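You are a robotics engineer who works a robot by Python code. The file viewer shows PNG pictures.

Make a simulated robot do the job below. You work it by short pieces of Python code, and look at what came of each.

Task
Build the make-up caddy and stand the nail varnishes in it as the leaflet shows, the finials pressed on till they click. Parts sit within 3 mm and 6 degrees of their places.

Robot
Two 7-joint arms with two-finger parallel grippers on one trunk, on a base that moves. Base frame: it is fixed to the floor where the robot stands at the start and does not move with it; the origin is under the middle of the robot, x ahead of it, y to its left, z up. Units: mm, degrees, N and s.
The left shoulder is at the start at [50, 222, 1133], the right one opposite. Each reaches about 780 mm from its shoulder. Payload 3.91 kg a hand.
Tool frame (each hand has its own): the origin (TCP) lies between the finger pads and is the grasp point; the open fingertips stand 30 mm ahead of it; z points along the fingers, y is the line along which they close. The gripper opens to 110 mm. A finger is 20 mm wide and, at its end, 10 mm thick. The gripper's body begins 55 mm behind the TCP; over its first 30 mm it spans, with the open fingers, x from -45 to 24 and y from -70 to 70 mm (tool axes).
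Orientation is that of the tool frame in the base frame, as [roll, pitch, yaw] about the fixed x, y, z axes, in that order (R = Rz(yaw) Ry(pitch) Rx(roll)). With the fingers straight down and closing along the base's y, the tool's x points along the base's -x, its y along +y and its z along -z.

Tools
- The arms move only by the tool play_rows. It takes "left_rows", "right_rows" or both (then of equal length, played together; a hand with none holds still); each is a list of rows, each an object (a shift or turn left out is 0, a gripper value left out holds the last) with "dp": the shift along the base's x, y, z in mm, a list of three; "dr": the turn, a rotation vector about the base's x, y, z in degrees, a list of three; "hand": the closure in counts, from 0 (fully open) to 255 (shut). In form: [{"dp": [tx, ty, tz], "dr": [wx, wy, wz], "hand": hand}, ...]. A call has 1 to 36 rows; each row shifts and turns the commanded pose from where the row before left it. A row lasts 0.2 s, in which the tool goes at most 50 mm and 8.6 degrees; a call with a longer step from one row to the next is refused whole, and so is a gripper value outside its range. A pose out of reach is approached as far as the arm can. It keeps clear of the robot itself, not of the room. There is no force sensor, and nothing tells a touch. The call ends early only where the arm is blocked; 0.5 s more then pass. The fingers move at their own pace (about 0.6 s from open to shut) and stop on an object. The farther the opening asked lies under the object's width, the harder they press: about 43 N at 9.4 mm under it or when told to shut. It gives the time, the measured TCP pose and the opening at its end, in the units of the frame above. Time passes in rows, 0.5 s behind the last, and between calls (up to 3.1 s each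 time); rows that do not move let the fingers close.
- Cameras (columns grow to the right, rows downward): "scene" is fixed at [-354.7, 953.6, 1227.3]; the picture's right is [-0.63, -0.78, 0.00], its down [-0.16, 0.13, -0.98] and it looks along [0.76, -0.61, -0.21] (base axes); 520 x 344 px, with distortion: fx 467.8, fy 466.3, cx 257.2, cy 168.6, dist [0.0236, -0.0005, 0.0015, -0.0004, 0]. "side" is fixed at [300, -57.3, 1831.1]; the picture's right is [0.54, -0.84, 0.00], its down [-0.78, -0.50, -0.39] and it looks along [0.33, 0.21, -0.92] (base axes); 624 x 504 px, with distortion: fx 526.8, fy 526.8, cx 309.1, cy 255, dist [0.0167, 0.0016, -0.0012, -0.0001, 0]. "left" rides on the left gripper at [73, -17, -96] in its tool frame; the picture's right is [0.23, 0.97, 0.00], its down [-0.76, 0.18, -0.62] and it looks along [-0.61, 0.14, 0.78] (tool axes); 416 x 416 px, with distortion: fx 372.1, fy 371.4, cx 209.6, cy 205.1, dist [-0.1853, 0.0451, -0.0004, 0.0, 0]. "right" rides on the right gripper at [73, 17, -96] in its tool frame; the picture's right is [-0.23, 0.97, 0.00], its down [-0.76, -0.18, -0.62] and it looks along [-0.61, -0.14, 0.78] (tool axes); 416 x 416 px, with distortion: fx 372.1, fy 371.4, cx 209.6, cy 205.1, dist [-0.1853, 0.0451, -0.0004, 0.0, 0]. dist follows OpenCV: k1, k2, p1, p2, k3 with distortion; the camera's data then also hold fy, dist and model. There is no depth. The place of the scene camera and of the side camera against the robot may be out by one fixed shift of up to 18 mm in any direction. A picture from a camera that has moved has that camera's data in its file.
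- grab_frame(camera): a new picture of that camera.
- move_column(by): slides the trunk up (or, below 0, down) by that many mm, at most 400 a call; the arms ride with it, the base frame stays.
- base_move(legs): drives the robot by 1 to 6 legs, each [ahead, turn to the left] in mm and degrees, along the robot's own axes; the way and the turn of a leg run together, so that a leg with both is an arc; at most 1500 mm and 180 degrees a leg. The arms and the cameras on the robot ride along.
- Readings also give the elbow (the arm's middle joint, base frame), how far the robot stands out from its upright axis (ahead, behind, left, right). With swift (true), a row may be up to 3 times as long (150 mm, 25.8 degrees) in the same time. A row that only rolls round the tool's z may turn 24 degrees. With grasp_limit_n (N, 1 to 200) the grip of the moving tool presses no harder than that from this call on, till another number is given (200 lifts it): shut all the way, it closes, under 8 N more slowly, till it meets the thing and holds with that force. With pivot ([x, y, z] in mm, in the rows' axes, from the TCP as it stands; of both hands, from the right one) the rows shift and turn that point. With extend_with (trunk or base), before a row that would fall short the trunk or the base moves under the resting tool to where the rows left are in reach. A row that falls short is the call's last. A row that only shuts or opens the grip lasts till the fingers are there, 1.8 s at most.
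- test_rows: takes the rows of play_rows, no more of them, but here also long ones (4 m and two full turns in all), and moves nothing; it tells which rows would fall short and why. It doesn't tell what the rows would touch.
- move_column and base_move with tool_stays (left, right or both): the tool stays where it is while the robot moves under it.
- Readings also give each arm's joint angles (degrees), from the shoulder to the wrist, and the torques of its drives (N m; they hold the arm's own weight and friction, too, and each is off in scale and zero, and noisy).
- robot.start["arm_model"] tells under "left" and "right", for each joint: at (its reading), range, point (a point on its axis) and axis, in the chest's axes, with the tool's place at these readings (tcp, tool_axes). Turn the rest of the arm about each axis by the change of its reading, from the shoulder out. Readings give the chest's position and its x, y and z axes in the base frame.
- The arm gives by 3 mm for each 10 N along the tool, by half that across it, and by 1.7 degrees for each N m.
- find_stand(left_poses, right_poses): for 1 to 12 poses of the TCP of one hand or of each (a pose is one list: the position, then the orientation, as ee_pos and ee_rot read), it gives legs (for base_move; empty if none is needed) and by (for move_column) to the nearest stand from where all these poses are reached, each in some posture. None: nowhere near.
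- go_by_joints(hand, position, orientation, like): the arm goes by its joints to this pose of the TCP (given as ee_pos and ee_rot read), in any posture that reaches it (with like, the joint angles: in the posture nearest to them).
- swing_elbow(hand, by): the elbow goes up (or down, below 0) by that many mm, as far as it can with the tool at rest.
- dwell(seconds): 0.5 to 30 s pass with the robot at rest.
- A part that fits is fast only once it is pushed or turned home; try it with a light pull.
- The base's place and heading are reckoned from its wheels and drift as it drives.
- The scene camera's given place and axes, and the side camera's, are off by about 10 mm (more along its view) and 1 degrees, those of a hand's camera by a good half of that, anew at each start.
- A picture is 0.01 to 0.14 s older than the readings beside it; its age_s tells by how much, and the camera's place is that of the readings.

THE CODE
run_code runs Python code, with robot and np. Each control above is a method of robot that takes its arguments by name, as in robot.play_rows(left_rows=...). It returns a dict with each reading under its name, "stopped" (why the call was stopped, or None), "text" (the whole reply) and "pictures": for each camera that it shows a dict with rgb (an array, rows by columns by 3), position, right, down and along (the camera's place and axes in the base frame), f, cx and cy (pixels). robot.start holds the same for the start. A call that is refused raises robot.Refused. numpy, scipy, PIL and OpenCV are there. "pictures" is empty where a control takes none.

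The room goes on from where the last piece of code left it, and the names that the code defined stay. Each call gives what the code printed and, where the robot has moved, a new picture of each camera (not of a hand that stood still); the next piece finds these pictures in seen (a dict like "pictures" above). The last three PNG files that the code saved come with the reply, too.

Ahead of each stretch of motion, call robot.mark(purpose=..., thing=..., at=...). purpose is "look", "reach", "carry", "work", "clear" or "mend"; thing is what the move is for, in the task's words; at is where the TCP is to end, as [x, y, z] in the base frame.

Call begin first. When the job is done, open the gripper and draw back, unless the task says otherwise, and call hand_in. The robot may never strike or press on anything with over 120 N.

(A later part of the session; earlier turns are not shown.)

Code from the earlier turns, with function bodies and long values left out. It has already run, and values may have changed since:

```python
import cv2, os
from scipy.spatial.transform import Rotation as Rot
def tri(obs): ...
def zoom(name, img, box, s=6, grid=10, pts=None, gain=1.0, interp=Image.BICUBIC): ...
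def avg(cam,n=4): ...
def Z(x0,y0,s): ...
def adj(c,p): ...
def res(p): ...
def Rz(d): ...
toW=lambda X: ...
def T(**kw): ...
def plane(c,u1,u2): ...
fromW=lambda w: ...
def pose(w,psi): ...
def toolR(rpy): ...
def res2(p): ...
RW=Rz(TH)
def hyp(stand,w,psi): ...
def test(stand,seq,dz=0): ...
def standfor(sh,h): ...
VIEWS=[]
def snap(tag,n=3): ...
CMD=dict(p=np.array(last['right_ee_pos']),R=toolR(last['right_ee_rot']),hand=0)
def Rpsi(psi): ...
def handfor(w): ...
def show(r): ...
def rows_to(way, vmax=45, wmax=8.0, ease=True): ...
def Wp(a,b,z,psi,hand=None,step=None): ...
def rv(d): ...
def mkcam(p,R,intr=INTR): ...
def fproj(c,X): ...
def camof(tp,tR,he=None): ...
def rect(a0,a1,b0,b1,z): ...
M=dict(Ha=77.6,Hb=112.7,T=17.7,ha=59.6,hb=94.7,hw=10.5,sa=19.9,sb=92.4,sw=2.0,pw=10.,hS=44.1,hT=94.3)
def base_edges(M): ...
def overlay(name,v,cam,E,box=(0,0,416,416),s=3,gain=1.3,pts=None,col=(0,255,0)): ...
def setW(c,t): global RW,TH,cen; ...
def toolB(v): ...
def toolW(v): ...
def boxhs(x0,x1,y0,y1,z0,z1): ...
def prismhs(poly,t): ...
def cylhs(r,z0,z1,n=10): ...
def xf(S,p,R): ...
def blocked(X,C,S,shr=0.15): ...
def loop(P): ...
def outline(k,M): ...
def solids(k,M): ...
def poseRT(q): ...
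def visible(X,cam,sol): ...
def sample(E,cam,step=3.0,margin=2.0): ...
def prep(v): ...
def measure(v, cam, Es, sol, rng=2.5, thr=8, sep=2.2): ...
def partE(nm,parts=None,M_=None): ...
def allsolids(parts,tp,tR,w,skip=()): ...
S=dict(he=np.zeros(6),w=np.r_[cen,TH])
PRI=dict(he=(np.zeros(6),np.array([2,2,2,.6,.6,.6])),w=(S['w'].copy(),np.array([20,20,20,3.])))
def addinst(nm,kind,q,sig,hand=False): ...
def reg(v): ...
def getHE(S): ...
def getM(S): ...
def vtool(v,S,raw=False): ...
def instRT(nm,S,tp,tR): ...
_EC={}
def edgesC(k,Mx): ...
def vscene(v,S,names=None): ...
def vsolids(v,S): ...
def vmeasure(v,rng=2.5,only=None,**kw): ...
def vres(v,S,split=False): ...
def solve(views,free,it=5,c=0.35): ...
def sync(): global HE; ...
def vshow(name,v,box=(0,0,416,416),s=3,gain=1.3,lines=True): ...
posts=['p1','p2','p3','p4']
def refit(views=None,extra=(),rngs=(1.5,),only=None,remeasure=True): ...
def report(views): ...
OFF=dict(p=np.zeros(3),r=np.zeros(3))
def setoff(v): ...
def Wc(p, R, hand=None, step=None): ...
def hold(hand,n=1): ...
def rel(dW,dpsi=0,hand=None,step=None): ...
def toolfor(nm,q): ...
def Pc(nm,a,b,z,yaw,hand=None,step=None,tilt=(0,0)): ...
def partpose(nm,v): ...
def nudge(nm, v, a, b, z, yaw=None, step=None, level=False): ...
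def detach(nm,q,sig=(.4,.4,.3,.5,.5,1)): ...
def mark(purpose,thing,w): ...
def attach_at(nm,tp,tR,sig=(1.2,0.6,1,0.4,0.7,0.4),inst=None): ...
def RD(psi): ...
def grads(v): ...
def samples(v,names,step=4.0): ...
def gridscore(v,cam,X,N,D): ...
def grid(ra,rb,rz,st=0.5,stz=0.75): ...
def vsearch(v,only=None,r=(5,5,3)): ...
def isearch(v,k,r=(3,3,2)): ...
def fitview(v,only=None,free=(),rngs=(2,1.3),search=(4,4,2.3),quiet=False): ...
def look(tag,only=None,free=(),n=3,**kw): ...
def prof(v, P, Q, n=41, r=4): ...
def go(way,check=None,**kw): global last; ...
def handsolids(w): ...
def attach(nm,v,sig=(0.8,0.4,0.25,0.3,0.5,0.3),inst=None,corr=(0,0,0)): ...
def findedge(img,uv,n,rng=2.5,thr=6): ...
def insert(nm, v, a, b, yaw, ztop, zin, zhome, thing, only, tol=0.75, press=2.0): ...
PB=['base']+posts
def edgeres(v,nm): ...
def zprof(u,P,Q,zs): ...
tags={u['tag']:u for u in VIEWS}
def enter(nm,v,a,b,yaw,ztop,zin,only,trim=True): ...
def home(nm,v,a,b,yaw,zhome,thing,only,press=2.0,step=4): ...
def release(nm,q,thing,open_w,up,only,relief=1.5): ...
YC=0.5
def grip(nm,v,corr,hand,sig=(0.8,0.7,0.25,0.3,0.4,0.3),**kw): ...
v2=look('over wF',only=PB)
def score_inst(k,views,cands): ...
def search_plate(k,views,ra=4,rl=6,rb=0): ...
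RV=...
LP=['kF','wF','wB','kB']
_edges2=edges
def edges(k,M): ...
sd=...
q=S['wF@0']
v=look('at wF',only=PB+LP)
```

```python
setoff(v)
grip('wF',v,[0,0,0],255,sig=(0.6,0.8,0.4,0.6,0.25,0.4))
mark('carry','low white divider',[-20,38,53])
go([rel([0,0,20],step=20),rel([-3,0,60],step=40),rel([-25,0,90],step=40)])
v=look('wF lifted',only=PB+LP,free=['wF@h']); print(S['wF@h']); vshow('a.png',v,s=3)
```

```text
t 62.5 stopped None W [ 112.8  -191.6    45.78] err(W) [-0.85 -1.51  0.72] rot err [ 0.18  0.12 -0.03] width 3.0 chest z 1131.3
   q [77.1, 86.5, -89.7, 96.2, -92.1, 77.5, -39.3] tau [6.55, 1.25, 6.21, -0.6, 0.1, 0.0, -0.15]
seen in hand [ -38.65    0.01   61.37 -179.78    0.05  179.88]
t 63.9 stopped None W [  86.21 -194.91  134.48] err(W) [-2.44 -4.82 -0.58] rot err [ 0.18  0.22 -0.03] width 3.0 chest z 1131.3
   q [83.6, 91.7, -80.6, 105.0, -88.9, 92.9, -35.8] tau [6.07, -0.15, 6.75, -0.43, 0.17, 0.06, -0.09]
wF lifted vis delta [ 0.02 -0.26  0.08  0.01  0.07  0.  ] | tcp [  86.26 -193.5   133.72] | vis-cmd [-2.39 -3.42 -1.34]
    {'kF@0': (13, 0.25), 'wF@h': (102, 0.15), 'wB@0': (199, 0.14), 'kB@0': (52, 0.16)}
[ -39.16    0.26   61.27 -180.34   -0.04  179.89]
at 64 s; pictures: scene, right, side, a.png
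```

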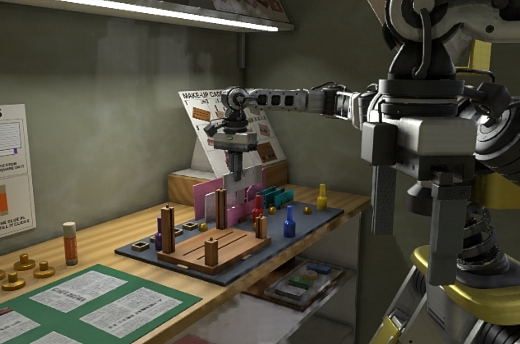

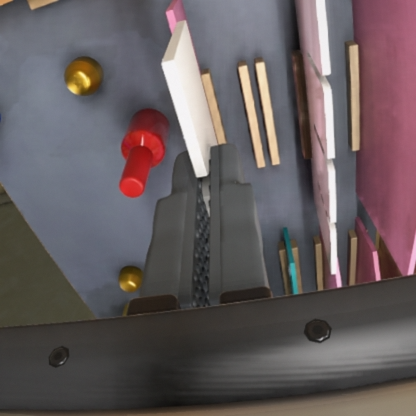

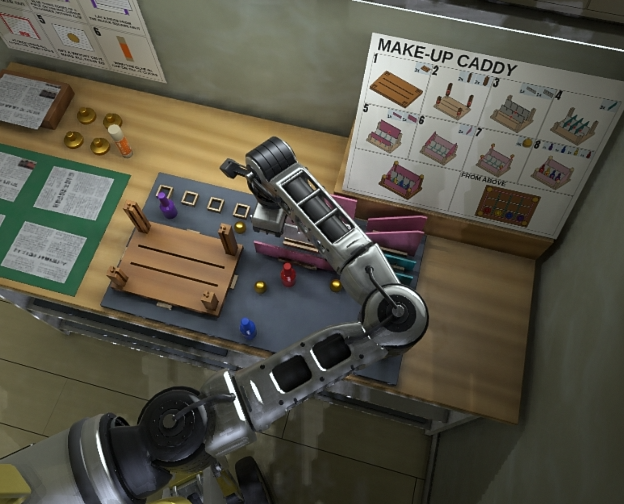

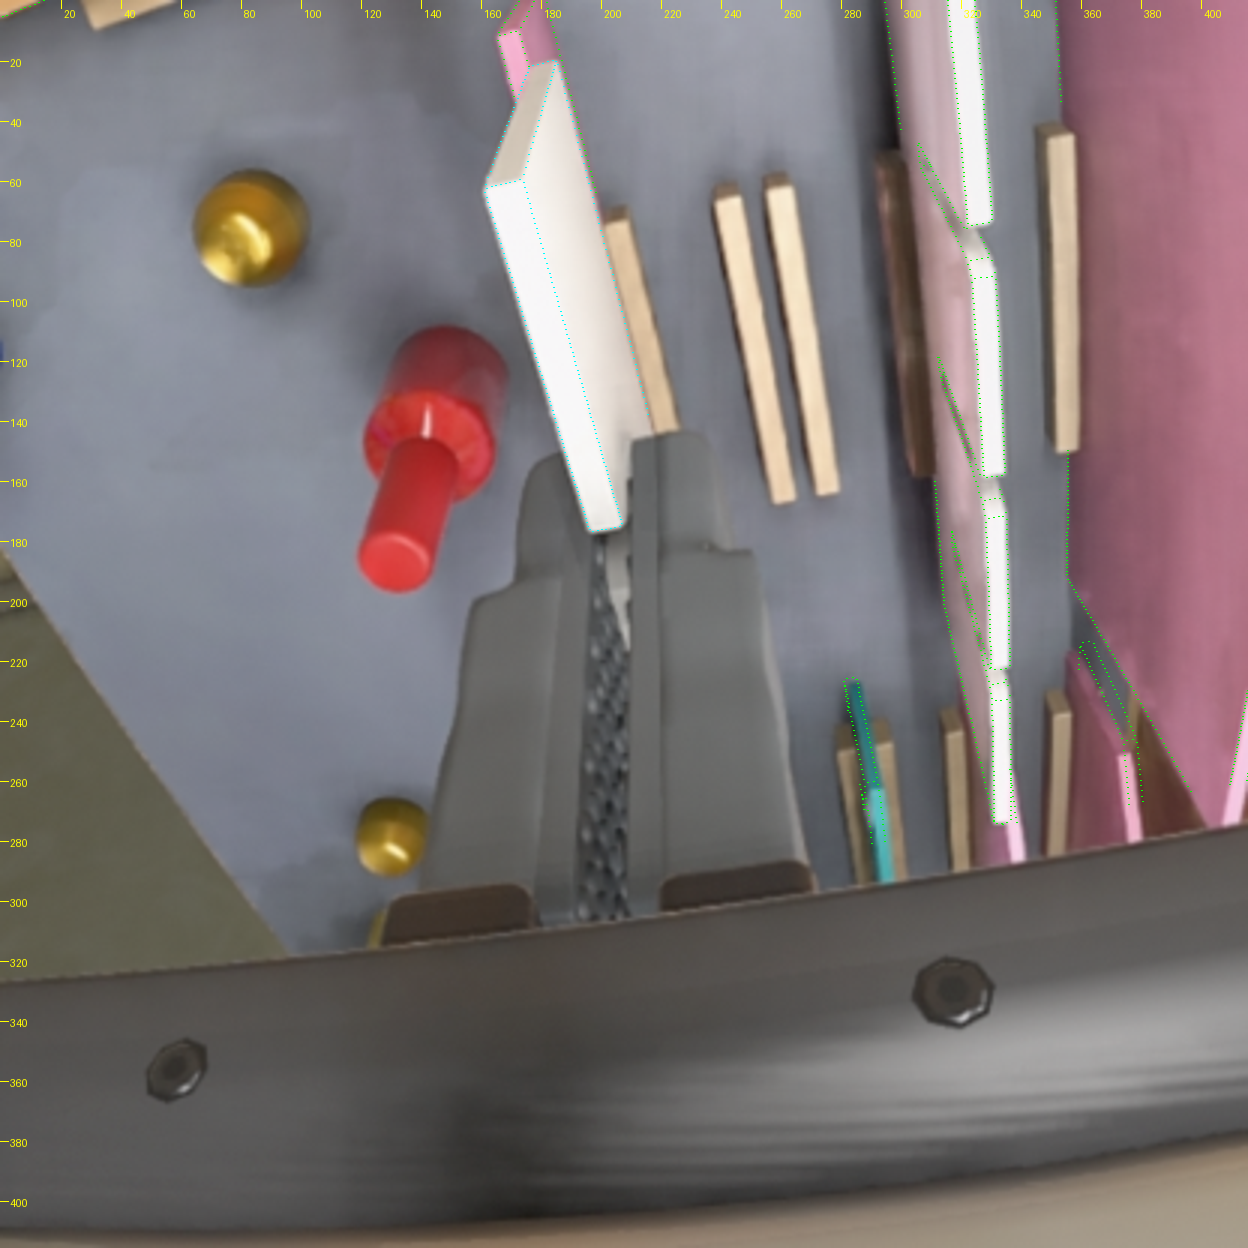

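```python
def qlead(loc,pt,yaw,pitch=0,lean=0):
    R=Rot.from_euler('xyz',[lean,pitch,yaw],degrees=True).as_matrix(); return np.r_[np.array(pt,float)-R@np.array(loc,float),lean,pitch,yaw]
def Qc(nm,q,hand=None,step=None):
    p,R=toolfor(nm,q); return Wc(p,R,hand,step)
def ptof(nm,v,loc):
    p,R=poseRT(partpose(nm,v)); return p+R@np.array(loc,float)
def Qn(nm,v,q,step=None):
    # command that takes the held part from its seen pose to q
    p0,R0=poseRT(partpose(nm,v)); p1,R1=poseRT(np.array(q,float)); tp,tR=vtool(v,S); dR=R1@R0.T
    t=(v['cmd'][0]+RW@(p1+dR@(tp-p0)-tp),RW@dR@RW.T@v['cmd'][1],None); return t if step is None else t+(step,)
def ends(nm,v,L):
    q=partpose(nm,v); print(v['tag'],'near',ptof(nm,v,(-L,0,0)),'far',ptof(nm,v,(L,0,0)),'lean,pitch,yaw',q[3:]); return q
u=tags['p3 hover'] if 'p3 hover' in tags else [x for x in VIEWS if x['tag']=='p3 hover'][0]
zs=np.arange(-2,-14,-0.25); pf=zprof(u,(19,-93.1,0),(21,-93.1,0),zs); print(np.c_[zs,pf[:,0]*100][::2].round(1).tolist())
setoff(v); OFF['p'][:]=[-1.5,-1.2,0]
L=M['wL']; lead=(-L,0,0)
go([Qc('wF',[5,-222,74,0,0,-90],step=40),Qc('wF',[-17,-170,72,0,-0.5,-90],step=45),Qc('wF',qlead(lead,(-20,75,35),-90,-1.7),step=45),Qc('wF',qlead(lead,(-20,90.5,16),-90,-2),step=25),Qc('wF',qlead(lead,(-20,90.5,3.5),-90,-2),step=13)])
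v=look('wF hover',only=PB+['wF']); ends('wF',v,L); vshow('a.png',v,s=3)
```

```text
[[-2.0, 0.9], [-2.5, 1.0], [-3.0, 1.1], [-3.5, 1.6], [-4.0, 2.7], [-4.5, 5.0], [-5.0, 8.6], [-5.5, 13.5], [-6.0, 19.4], [-6.5, 25.6], [-7.0, 32.0], [-7.5, 38.2], [-8.0, 44.1], [-8.5, 49.8], [-9.0, 55.2], [-9.5, 60.7], [-10.0, 65.8], [-10.5, 70.2], [-11.0, 73.4], [-11.5, 75.1], [-12.0, 75.6], [-12.5, 75.4], [-13.0, 75.4], [-13.5, 75.6]]
t 66.6 stopped None W [-22.4   40.63  66.38] err(W) [-3.35  0.04 -0.18] rot err [ 0.06 -0.14  0.06] width 3.0 chest z 1131.5
   q [79.8, 52.6, -87.3, 109.0, -98.0, 89.1, 7.2] tau [10.83, 0.29, 6.14, 0.26, 0.05, -0.08, -0.13]
wF hover vis delta [-0.01 -1.35  0.51 -0.04 -0.09  0.19] | tcp [-22.51  40.5   65.32] | vis-cmd [-3.46 -0.1  -1.24]
    {'base@0': (345, 0.1), 'p1@s': (131, 0.33), 'p2@s': (29, 0.06), 'p4@s': (6, 0.5), 'wF@h': (125, 0.28)}
wF hover near [-21.74  91.49   2.18] far [-21.09 -93.33   8.96] lean,pitch,yaw [  0.38  -2.1  -89.8 ]
at 67 s; pictures: scene, right, side, a.png
```

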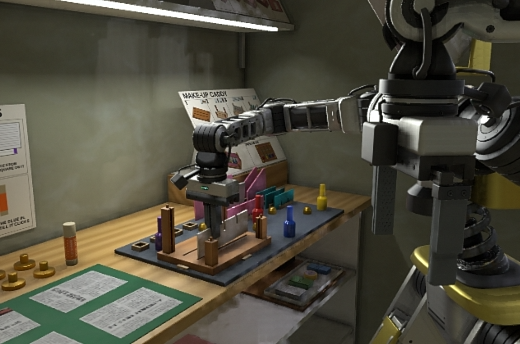

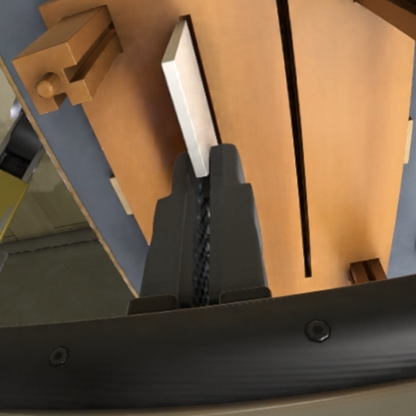

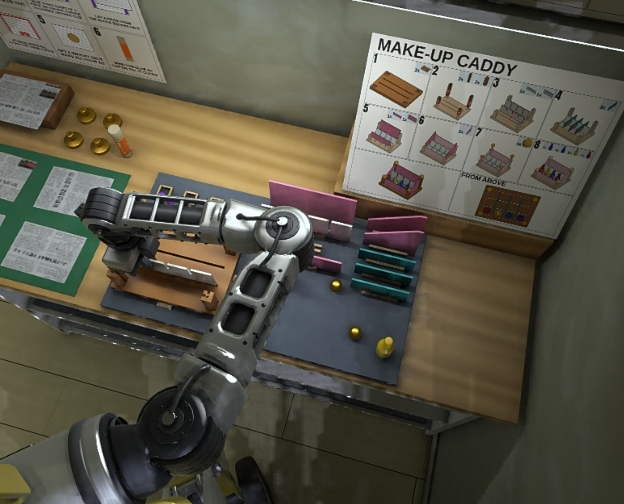

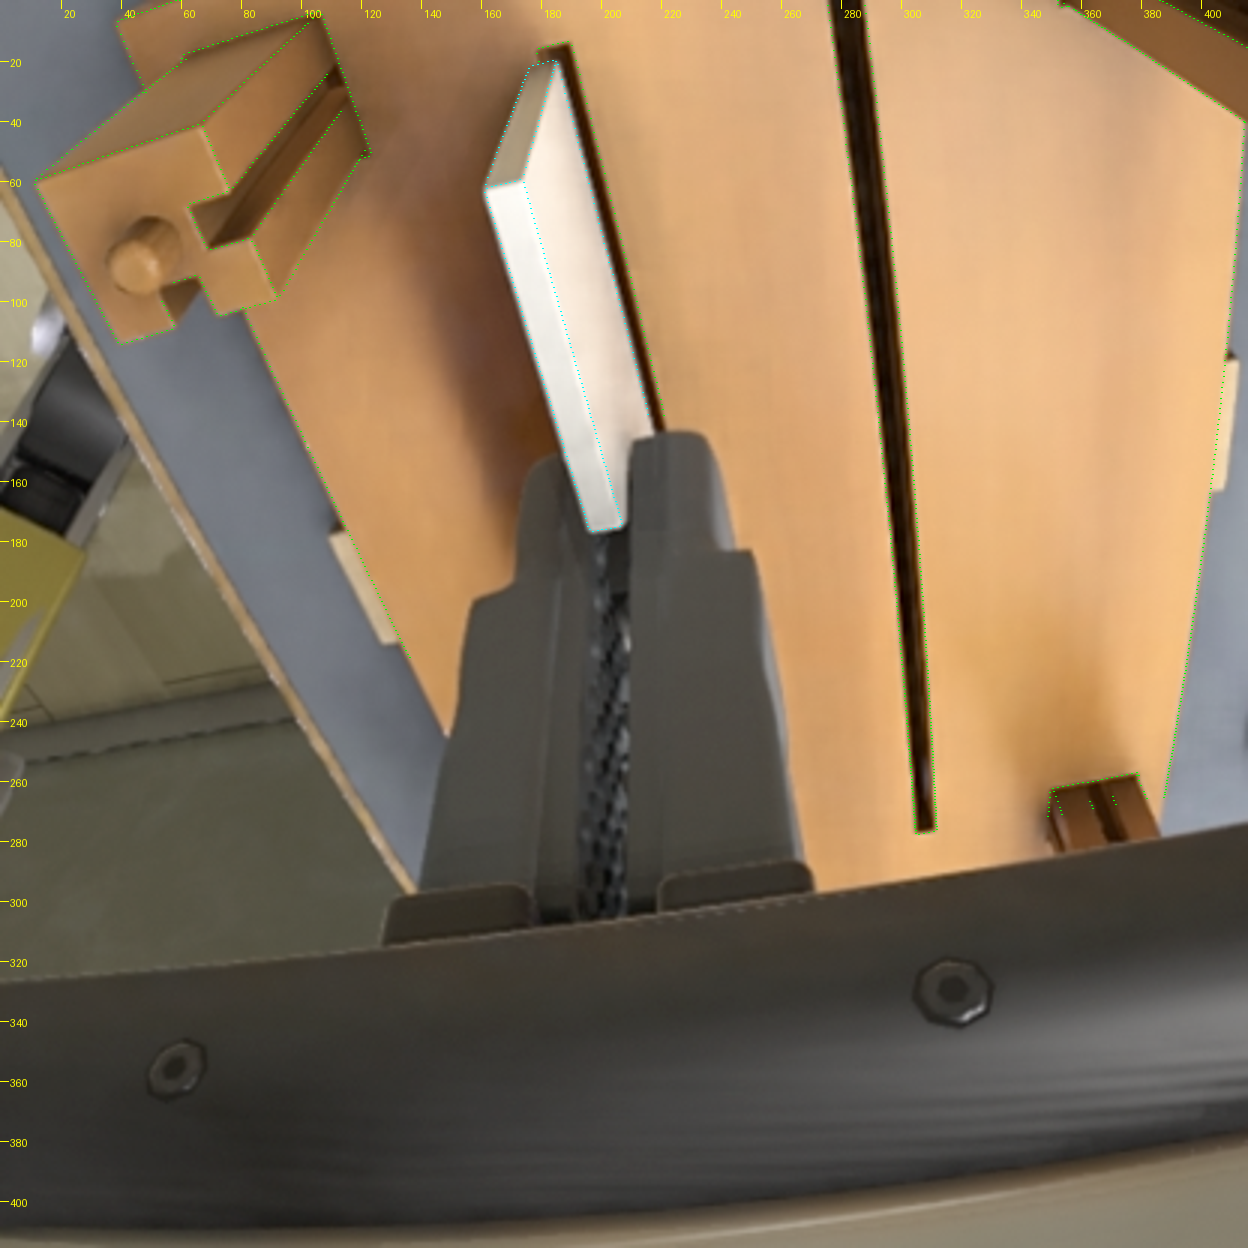

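```python
SETP=[p+'@s' for p in posts]
recent=[u for u in VIEWS if u['tag'] in('p2 left','p4 left','p1 left','p3 left','p3 lifted','wF hover','wF lifted','at p1')]
for i in range(2):
    for u in recent: vmeasure(u,1.5,PB+LP)
    solve(recent,SETP+['wF@h']+[u['id'] for u in recent])
print({k:S[k].round(2).tolist() for k in SETP+['wF@h']},S[v['id']]); ends('wF',v,L)
go([Qn('wF',v,qlead(lead,(-20,91,1.5),-90,-2))])
v=look('wF low',only=PB+['wF']); ends('wF',v,L); vshow('a.png',v,(150,0,250,160),8)
```

```text
{'p1@s': [-60.17, 95.45, -10.5, 0.22, 0.04, 90.48], 'p2@s': [59.87, 94.98, -9.98, -0.11, -0.14, -0.02], 'p3@s': [-59.91, -94.68, -10.35, 0.4, -0.24, -179.94], 'p4@s': [60.24, -95.34, -9.93, -0.31, 0.18, -89.97], 'wF@h': [-39.21, 0.3, 61.25, -180.27, -0.05, 179.94]} [ 0.04 -1.32  0.5  -0.05 -0.06  0.19]
wF hover near [-21.6   91.46   2.19] far [-21.12 -93.37   8.96] lean,pitch,yaw [  0.43  -2.1  -89.85]
t 67.0 stopped None W [-18.55  39.22  64.58] err(W) [-1.42 -0.81 -1.21] rot err [ 0.06  0.14 -0.  ] width 3.0 chest z 1131.5
   q [79.7, 53.0, -87.0, 108.3, -97.4, 88.9, 6.1] tau [11.11, 0.4, 6.45, 0.54, 0.2, -0.07, -0.12]
wF low vis delta [-1.57 -0.38  0.27 -0.03 -0.02  0.19] | tcp [-19.56  39.26  65.01] | vis-cmd [-2.43 -0.78 -0.78]
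    {'base@0': (339, 0.1), 'p1@s': (133, 0.24), 'p2@s': (30, 0.03), 'p4@s': (5, 0.16), 'wF@h': (104, 0.13)}
wF low near [-19.34  90.34   2.01] far [-18.92 -94.5    8.34] lean,pitch,yaw [ -0.2   -1.96 -89.87]
at 67 s; pictures: scene, right, side, a.png
```

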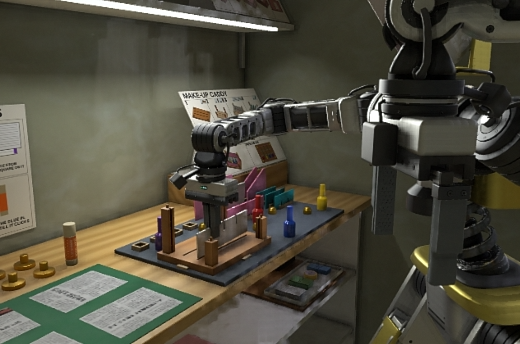

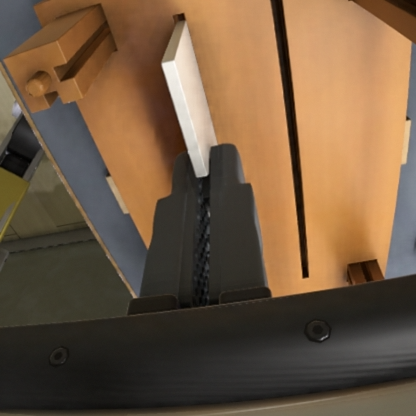

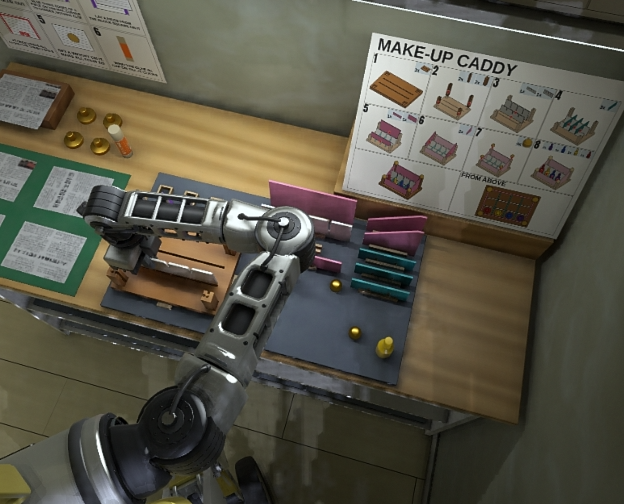

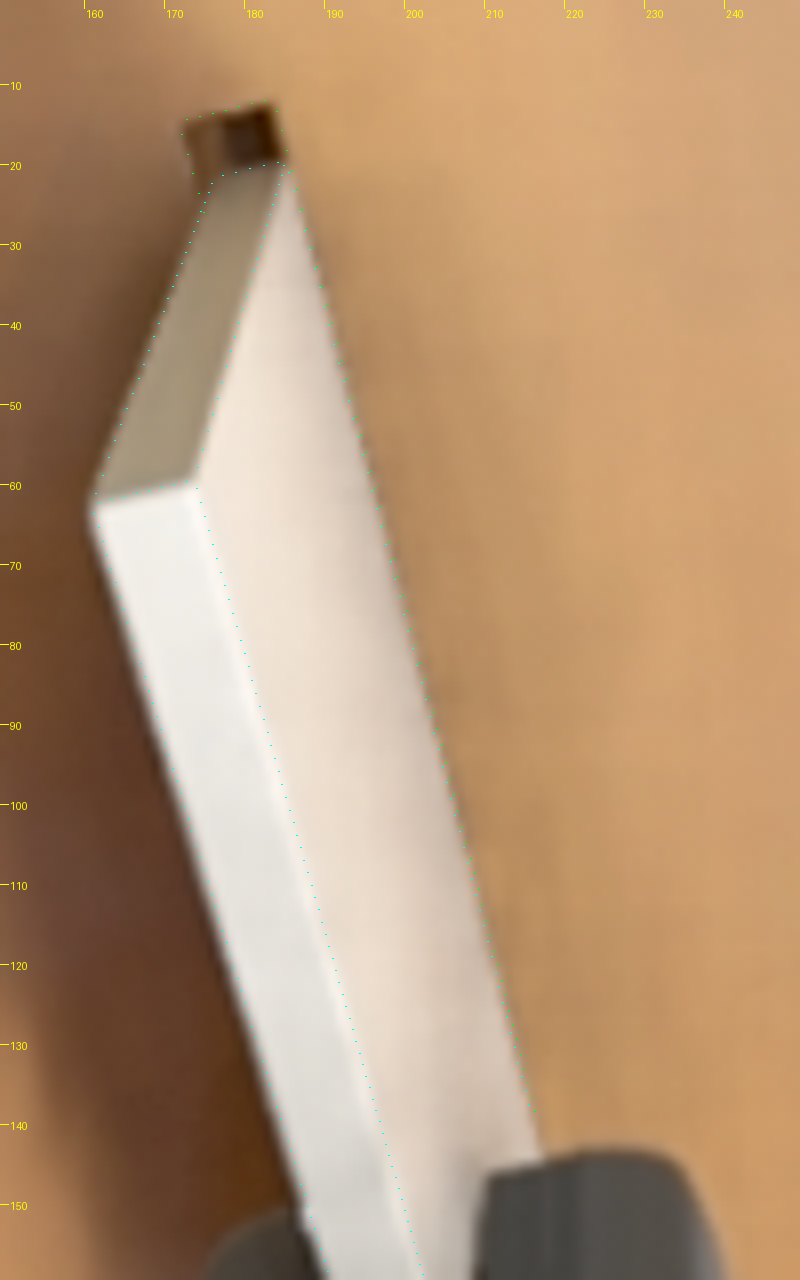

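```python
def Qt(nm,v,loc,pt,dpitch=0,step=None,yaw=None):
    q=partpose(nm,v); return Qn(nm,v,qlead(loc,pt,q[5] if yaw is None else yaw,q[4]+dpitch,q[3]),step)
n0=ptof('wF',v,lead)
go([Qt('wF',v,lead,(n0[0],n0[1],-1.4),step=2),Qt('wF',v,lead,(-20.25,n0[1],-1.8),step=0.5),Qt('wF',v,lead,(-20.1,n0[1],-3))])
v=look('wF corner',only=PB+['wF'],free=['wF@h'],search=(3,3,4)); ends('wF',v,L); print(S['wF@h']); vshow('a.png',v,(150,0,250,160),8)
```

```text
t 68.3 stopped None W [-19.81  39.54  60.18] err(W) [-1.92 -0.49 -0.6 ] rot err [0.06 0.44 0.29] width 3.0 chest z 1131.5
   q [79.2, 52.7, -87.2, 107.8, -97.6, 88.4, 5.7] tau [11.21, -0.13, 6.5, -0.84, -0.28, -0.09, -0.03]
wF corner vis delta [ 0.33 -1.89  0.66 -0.07 -0.08  0.1 ] | tcp [-19.58  40.12  60.73] | vis-cmd [-1.69  0.09 -0.05]
    {'base@0': (339, 0.09), 'p1@s': (135, 0.2), 'p2@s': (34, 0.08), 'p4@s': (1, 0.23), 'wF@h': (96, 0.09)}
wF corner near [-19.61  91.37  -2.19] far [-18.43 -93.47   3.95] lean,pitch,yaw [ -0.25  -1.9  -89.63]
[ -39.06    0.6    61.24 -180.04   -0.1   179.9 ]
at 68 s; pictures: scene, right, side, a.png
```

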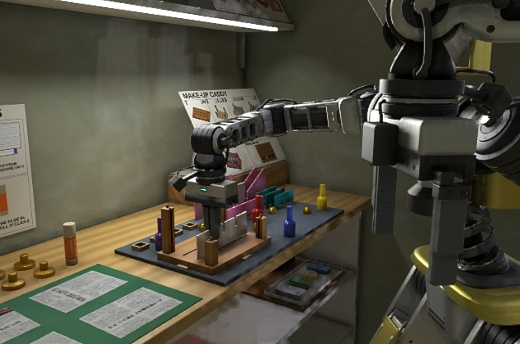

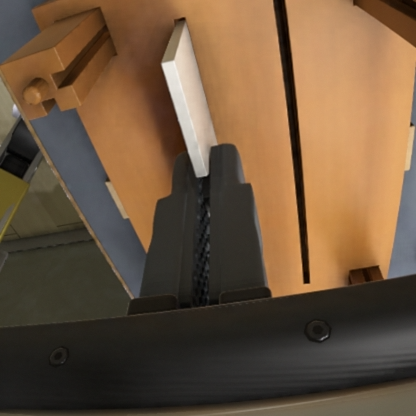

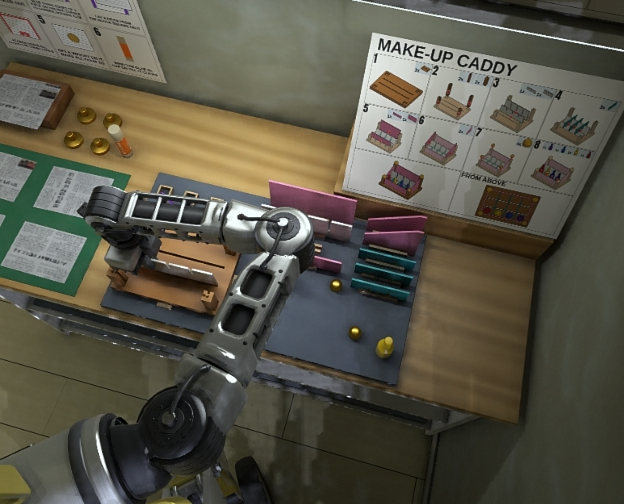

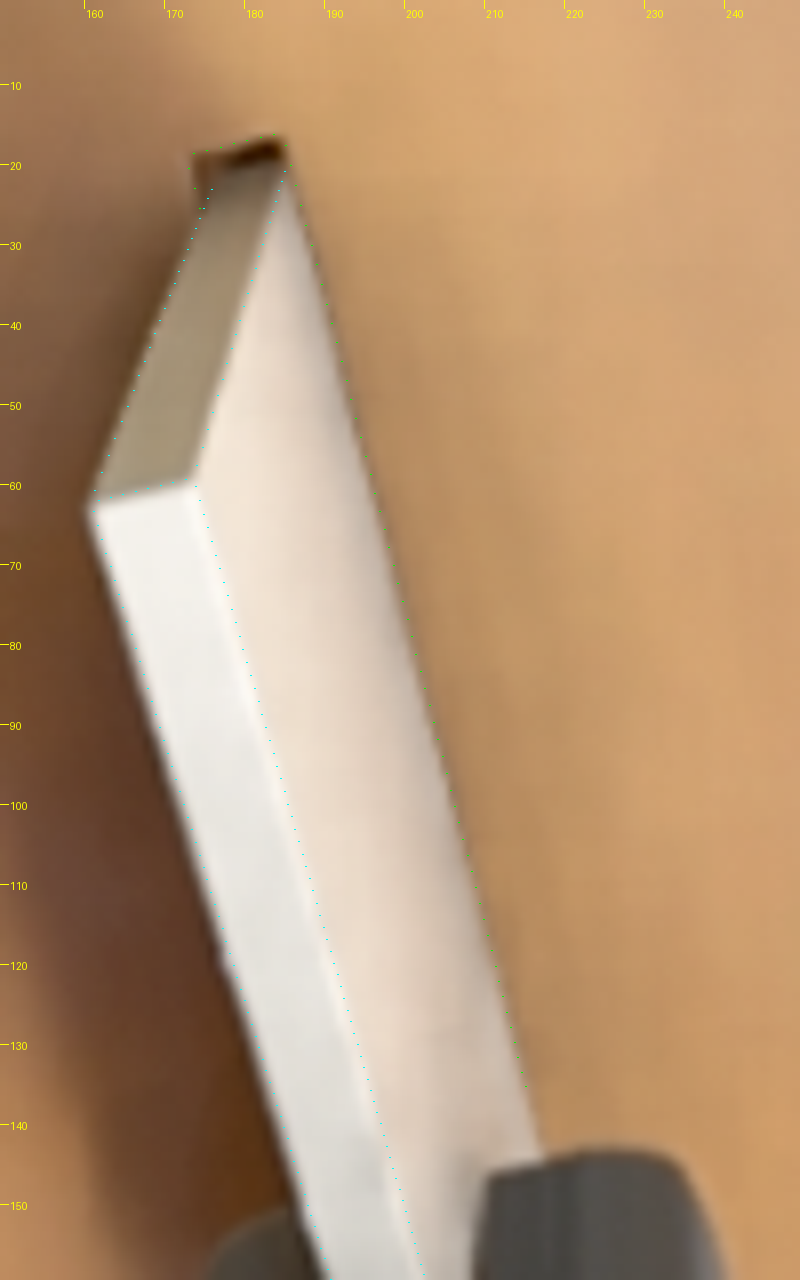

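```python
go([rel([-0.8,0.3,-0.4]),rel([-0.8,0.9,-1.2])])
v=look('wF corner2',only=PB+['wF'],free=['wF@h'],search=(3,3,4)); ends('wF',v,L); print(S['wF@h']); vshow('a.png',v,(150,0,250,160),8)
```

```text
t 69.0 stopped None W [-19.42  41.    58.98] err(W) [-0.73  0.06 -0.6 ] rot err [0.06 0.14 0.2 ] width 3.0 chest z 1131.5
   q [79.1, 52.7, -87.3, 107.9, -97.8, 88.3, 6.0] tau [11.27, -0.47, 6.03, 0.18, -0.28, -0.02, -0.05]
wF corner2 vis delta [-0.11  0.41  0.62 -0.03 -0.03  0.18] | tcp [-19.9   40.19  59.77] | vis-cmd [-1.21 -0.74  0.19]
    {'base@0': (334, 0.11), 'p1@s': (138, 0.2), 'p2@s': (34, 0.04), 'p4@s': (1, 0.24), 'wF@h': (99, 0.11)}
wF corner2 near [-19.64  91.46  -3.13] far [-19.03 -93.39   2.97] lean,pitch,yaw [ -0.14  -1.89 -89.81]
[ -39.05    0.6    61.24 -180.04   -0.1   179.9 ]
at 69 s; pictures: scene, side, a.png
```

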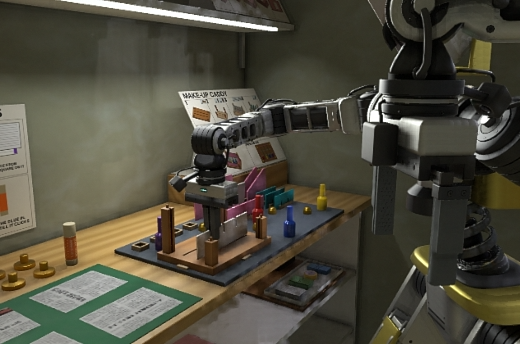

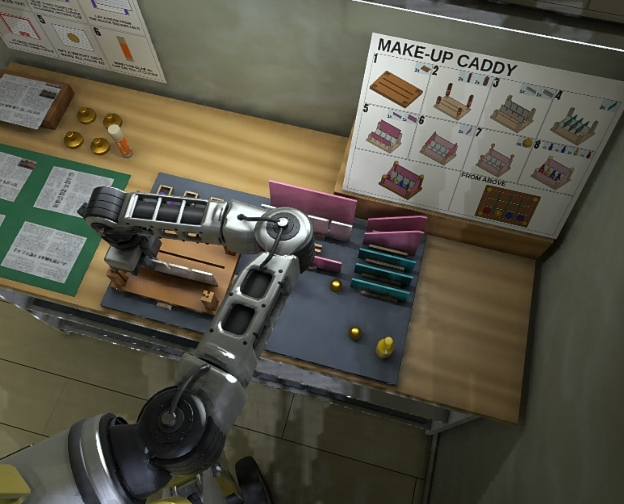

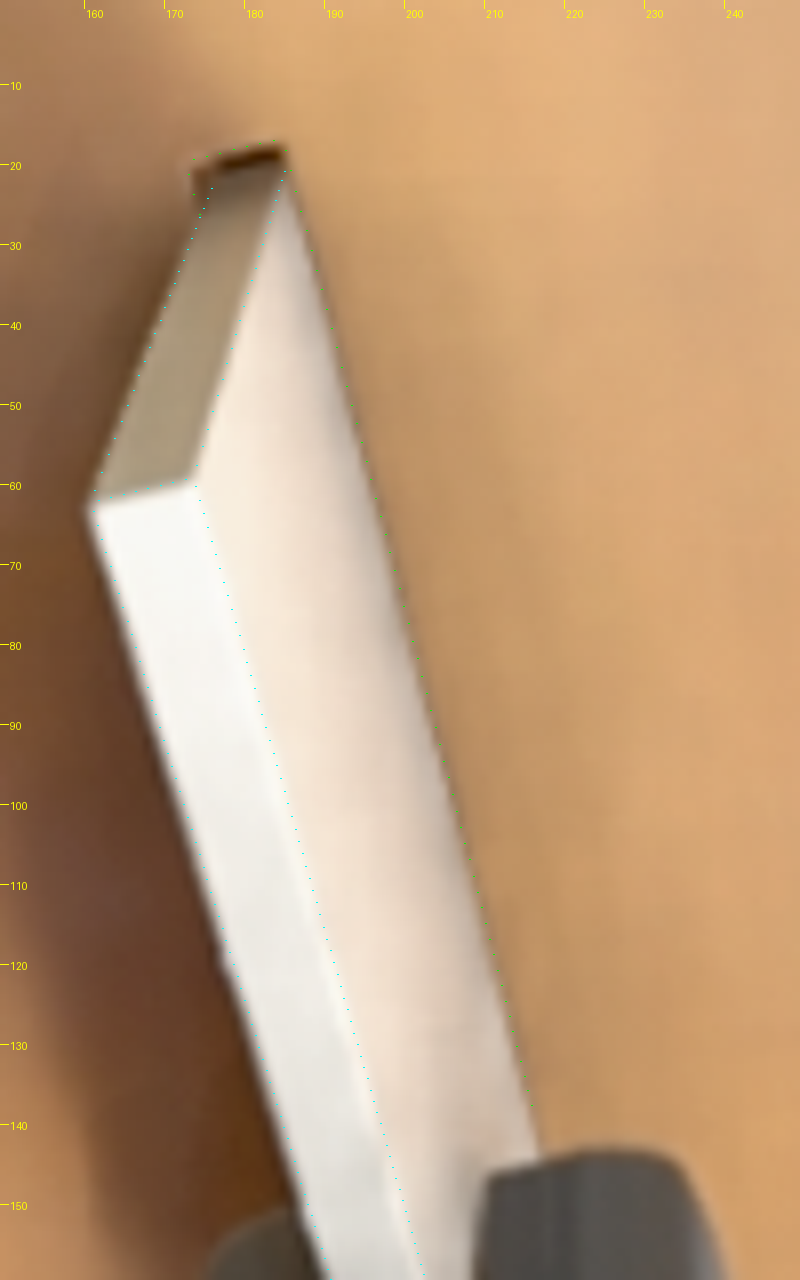

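```python
q=partpose('wF',v)
go([Qn('wF',v,qlead(lead,(-20.15,93.1,-3.3),-89.95,-1.6,q[3])),Qn('wF',v,qlead(lead,(-20.15,93.1,-3.5),-89.95,-0.8,q[3])),Qn('wF',v,qlead(lead,(-20.15,92.9,-3.5),-89.95,0,q[3]))])
v=look('wF level',only=PB+['wF'],free=['wF@h'],search=(3,3,4)); ends('wF',v,L); print(S['wF@h']); vshow('a.png',v,(150,0,250,160),8)
```

```text
t 69.9 stopped None W [-21.26  39.93  56.88] err(W) [-1.94 -0.39 -0.61] rot err [ 0.07 -0.27  0.14] width 3.0 chest z 1131.5
   q [78.4, 53.9, -87.1, 109.4, -98.9, 86.5, 6.5] tau [11.34, -0.76, 6.55, 0.58, 0.38, 0.04, -0.12]
wF level vis delta [-0.83 -1.32 -0.41 -0.04  0.04  0.19] | tcp [-21.07  39.62  57.47] | vis-cmd [-1.74 -0.71 -0.01]
    {'base@0': (317, 0.1), 'p1@s': (133, 0.26), 'p2@s': (31, 0.09), 'wF@h': (99, 0.08)}
wF level near [-20.14  92.76  -3.83] far [-19.98 -92.19  -3.4 ] lean,pitch,yaw [  0.36  -0.14 -89.95]
[ -39.09    0.58   61.25 -180.06   -0.1   179.91]
at 70 s; pictures: scene, side, a.png
```

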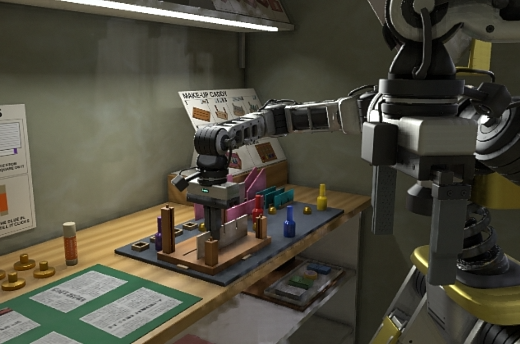

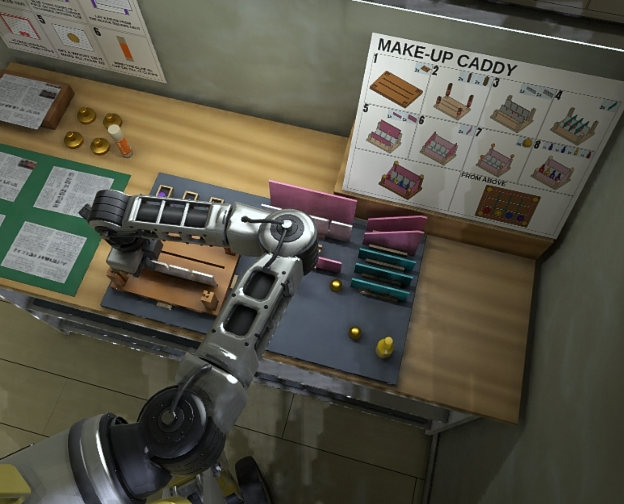

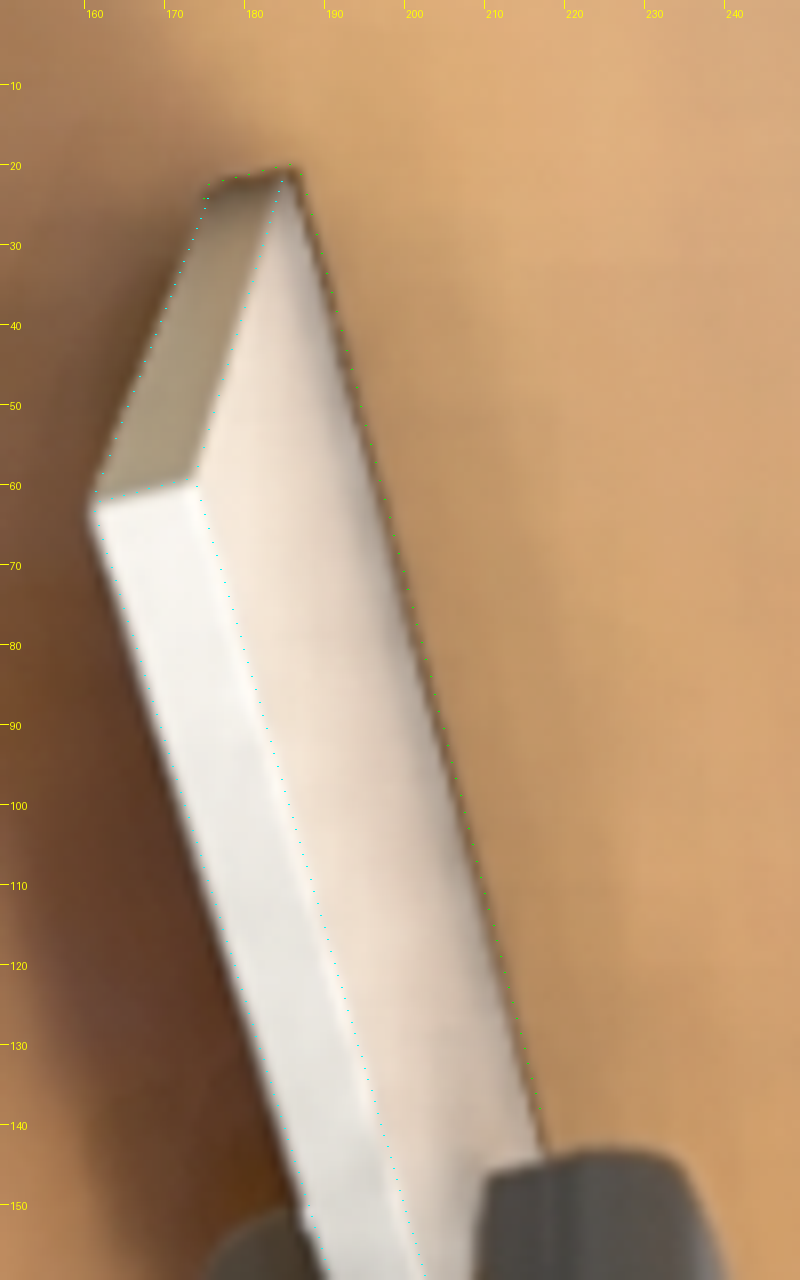

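```python
setoff(v); mark('work','low white divider',[-20,39,55])
go([rel([0.3,-0.2,-5],step=2.5)])
v=look('wF home',only=PB+['wF'],free=['wF@h'],search=(3,3,4)); ends('wF',v,L); print(S['wF@h'])
```

```text
t 70.7 stopped None W [-20.09  39.64  51.98] err(W) [-1.07 -0.48 -0.51] rot err [-0.13 -0.17  0.24] width 3.0 chest z 1131.5
   q [77.9, 53.7, -87.3, 109.0, -99.3, 86.0, 6.3] tau [10.66, -0.32, 6.56, 0.72, 0.17, -0.08, -0.14]
wF home vis delta [ 0.83  0.56 -0.05 -0.02 -0.03  0.2 ] | tcp [-20.82  39.85  52.58] | vis-cmd [-1.8  -0.27  0.1 ]
    {'base@0': (301, 0.11), 'p1@s': (121, 0.18), 'p2@s': (33, 0.05), 'wF@h': (96, 0.07)}
wF home near [-20.1   92.94  -8.77] far [-19.74 -92.01  -8.18] lean,pitch,yaw [  0.23  -0.18 -89.89]
[ -39.09    0.58   61.25 -180.04   -0.09  179.94]
at 71 s; pictures: scene, right, side
```

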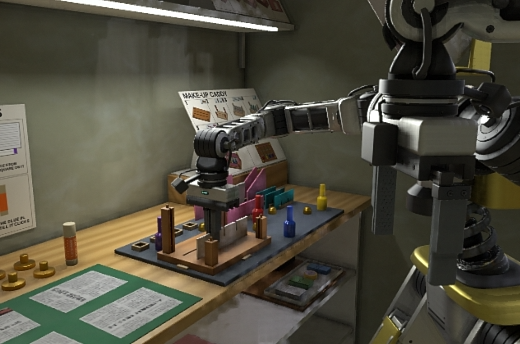

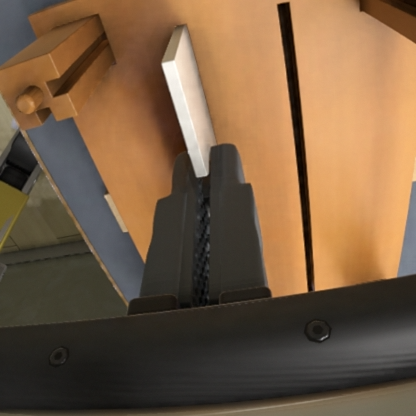

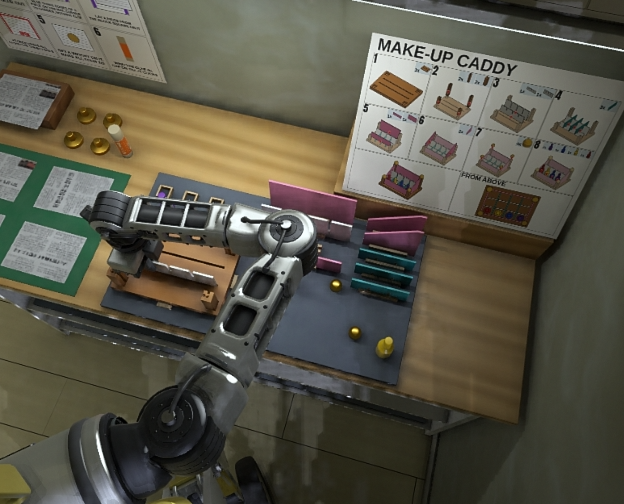

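```python
setoff(v)
go([rel([0.1,-0.4,-3.5],step=2)])
v=look('wF home2',only=PB+['wF'],free=['wF@h'],search=(3,3,4)); ends('wF',v,L); print(S['wF@h'])
```

```text
t 71.3 stopped None W [-20.57  39.8   51.28] err(W) [-1.64  0.08  2.29] rot err [ 0.07 -0.07  0.34] width 3.0 chest z 1131.5
   q [77.6, 53.8, -87.4, 109.0, -99.5, 85.5, 6.1] tau [9.84, 0.54, 5.7, 0.8, -0.07, 0.13, -0.16]
wF home2 vis delta [ 0.47 -0.09 -0.42 -0.04 -0.03  0.16] | tcp [-20.75  39.65  50.53] | vis-cmd [-1.83 -0.08  1.54]
    {'base@0': (297, 0.1), 'p1@s': (120, 0.19), 'p2@s': (31, 0.04), 'wF@h': (96, 0.08)}
wF home2 near [-20.1   92.97 -10.64] far [-19.59 -91.98 -10.71] lean,pitch,yaw [  0.22   0.02 -89.84]
[ -39.08    0.57   61.25 -180.04   -0.09  179.94]
at 71 s; pictures: scene, side
```

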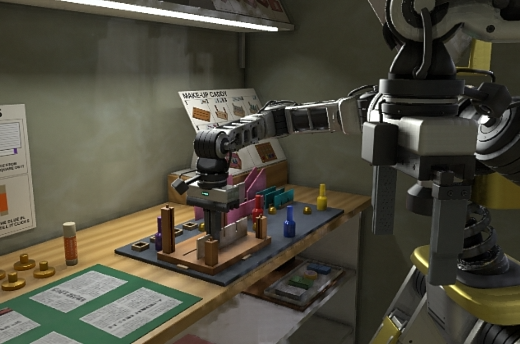

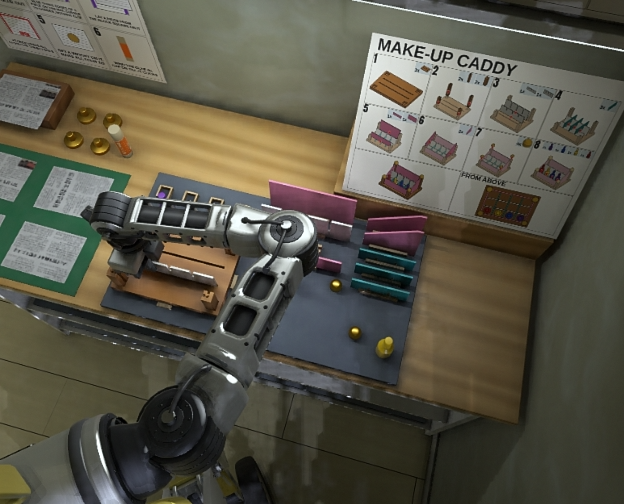

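```python
SIGP=(.4,.5,.4,3,.1,.2)
def release(nm,q,thing,open_w,up,only,relief=1.5,sig=(.4,.4,.3,.5,.5,1),side=(0,0)):
    mark('clear',thing,toW(CMD['p'])+[0,0,up])
    d=[side[0],side[1],relief]
    go([rel(d),rel(d,hand=handfor(open_w)),rel([side[0],side[1],up],step=27)])
    k=detach(nm,q,sig); v=look(nm+' left',only=only,free=[k]); print(nm,'stands at',S[k]); return v
v=release('wF',[-19.9,0.45,-10.4,0,0,-90],'low white divider',16,45,PB+['wF'],relief=1.2,sig=SIGP)
vshow('a.png',v,s=3)
mark('reach','tall white divider',[147,-193,71])
OFF['p'][:]=[-0.7,-2.3,0]; OFF['r'][:]=[0.1,0.15,0.05]
q=S['wB@0']
go([Wc([-5,-60,112],-90,step=48),Wc([40,-165,118],-90,step=48),Wc([135,-192,112],-90,step=45),Wc([145.5,q[1]+38,102],-90,handfor(17),step=20)])
v=look('over wB',only=PB+LP); vshow('b.png',v,s=3)
```

```text
t 72.9 stopped None W [-19.62  38.85  95.48] err(W) [-0.7  -0.88  1.49] rot err [ 0.17 -0.07  0.24] width 16.0 chest z 1131.5
   q [81.8, 54.6, -84.2, 110.4, -94.9, 90.9, 6.2] tau [10.68, -1.0, 6.21, 0.15, 0.09, -0.06, -0.11]
wF left vis delta [-1.01 -0.78 -0.46  0.03 -0.01  0.16] | tcp [-19.79  38.58  94.94] | vis-cmd [-0.87 -1.14  0.96]
    {'base@0': (337, 0.09), 'p1@s': (88, 0.18), 'p2@s': (22, 0.11), 'p3@s': (19, 0.14), 'p4@s': (39, 0.1), 'wF@s': (109, 0.11)}
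wF stands at [-20.     0.5  -10.41   0.07   0.   -89.95]
t 75.3 stopped None W [ 144.77 -190.44  101.38] err(W) [-1.43 -0.12 -0.62] rot err [0.1  0.05 0.06] width 16.0 chest z 1134.7
   q [78.1, 83.3, -80.1, 88.6, -91.4, 88.0, -44.1] tau [7.81, 1.63, 6.49, -0.41, 0.07, -0.1, -0.07]
over wB vis delta [ 0.84 -0.53 -0.44  0.05  0.    0.03] | tcp [ 145.99 -190.71  101.39] | vis-cmd [-0.21 -0.39 -0.61]
    {'base@0': (3, 0.12), 'kF@0': (125, 0.07), 'wB@0': (147, 0.17), 'kB@0': (159, 0.16)}
at 75 s; pictures: scene, right, side, a.png, b.png
```

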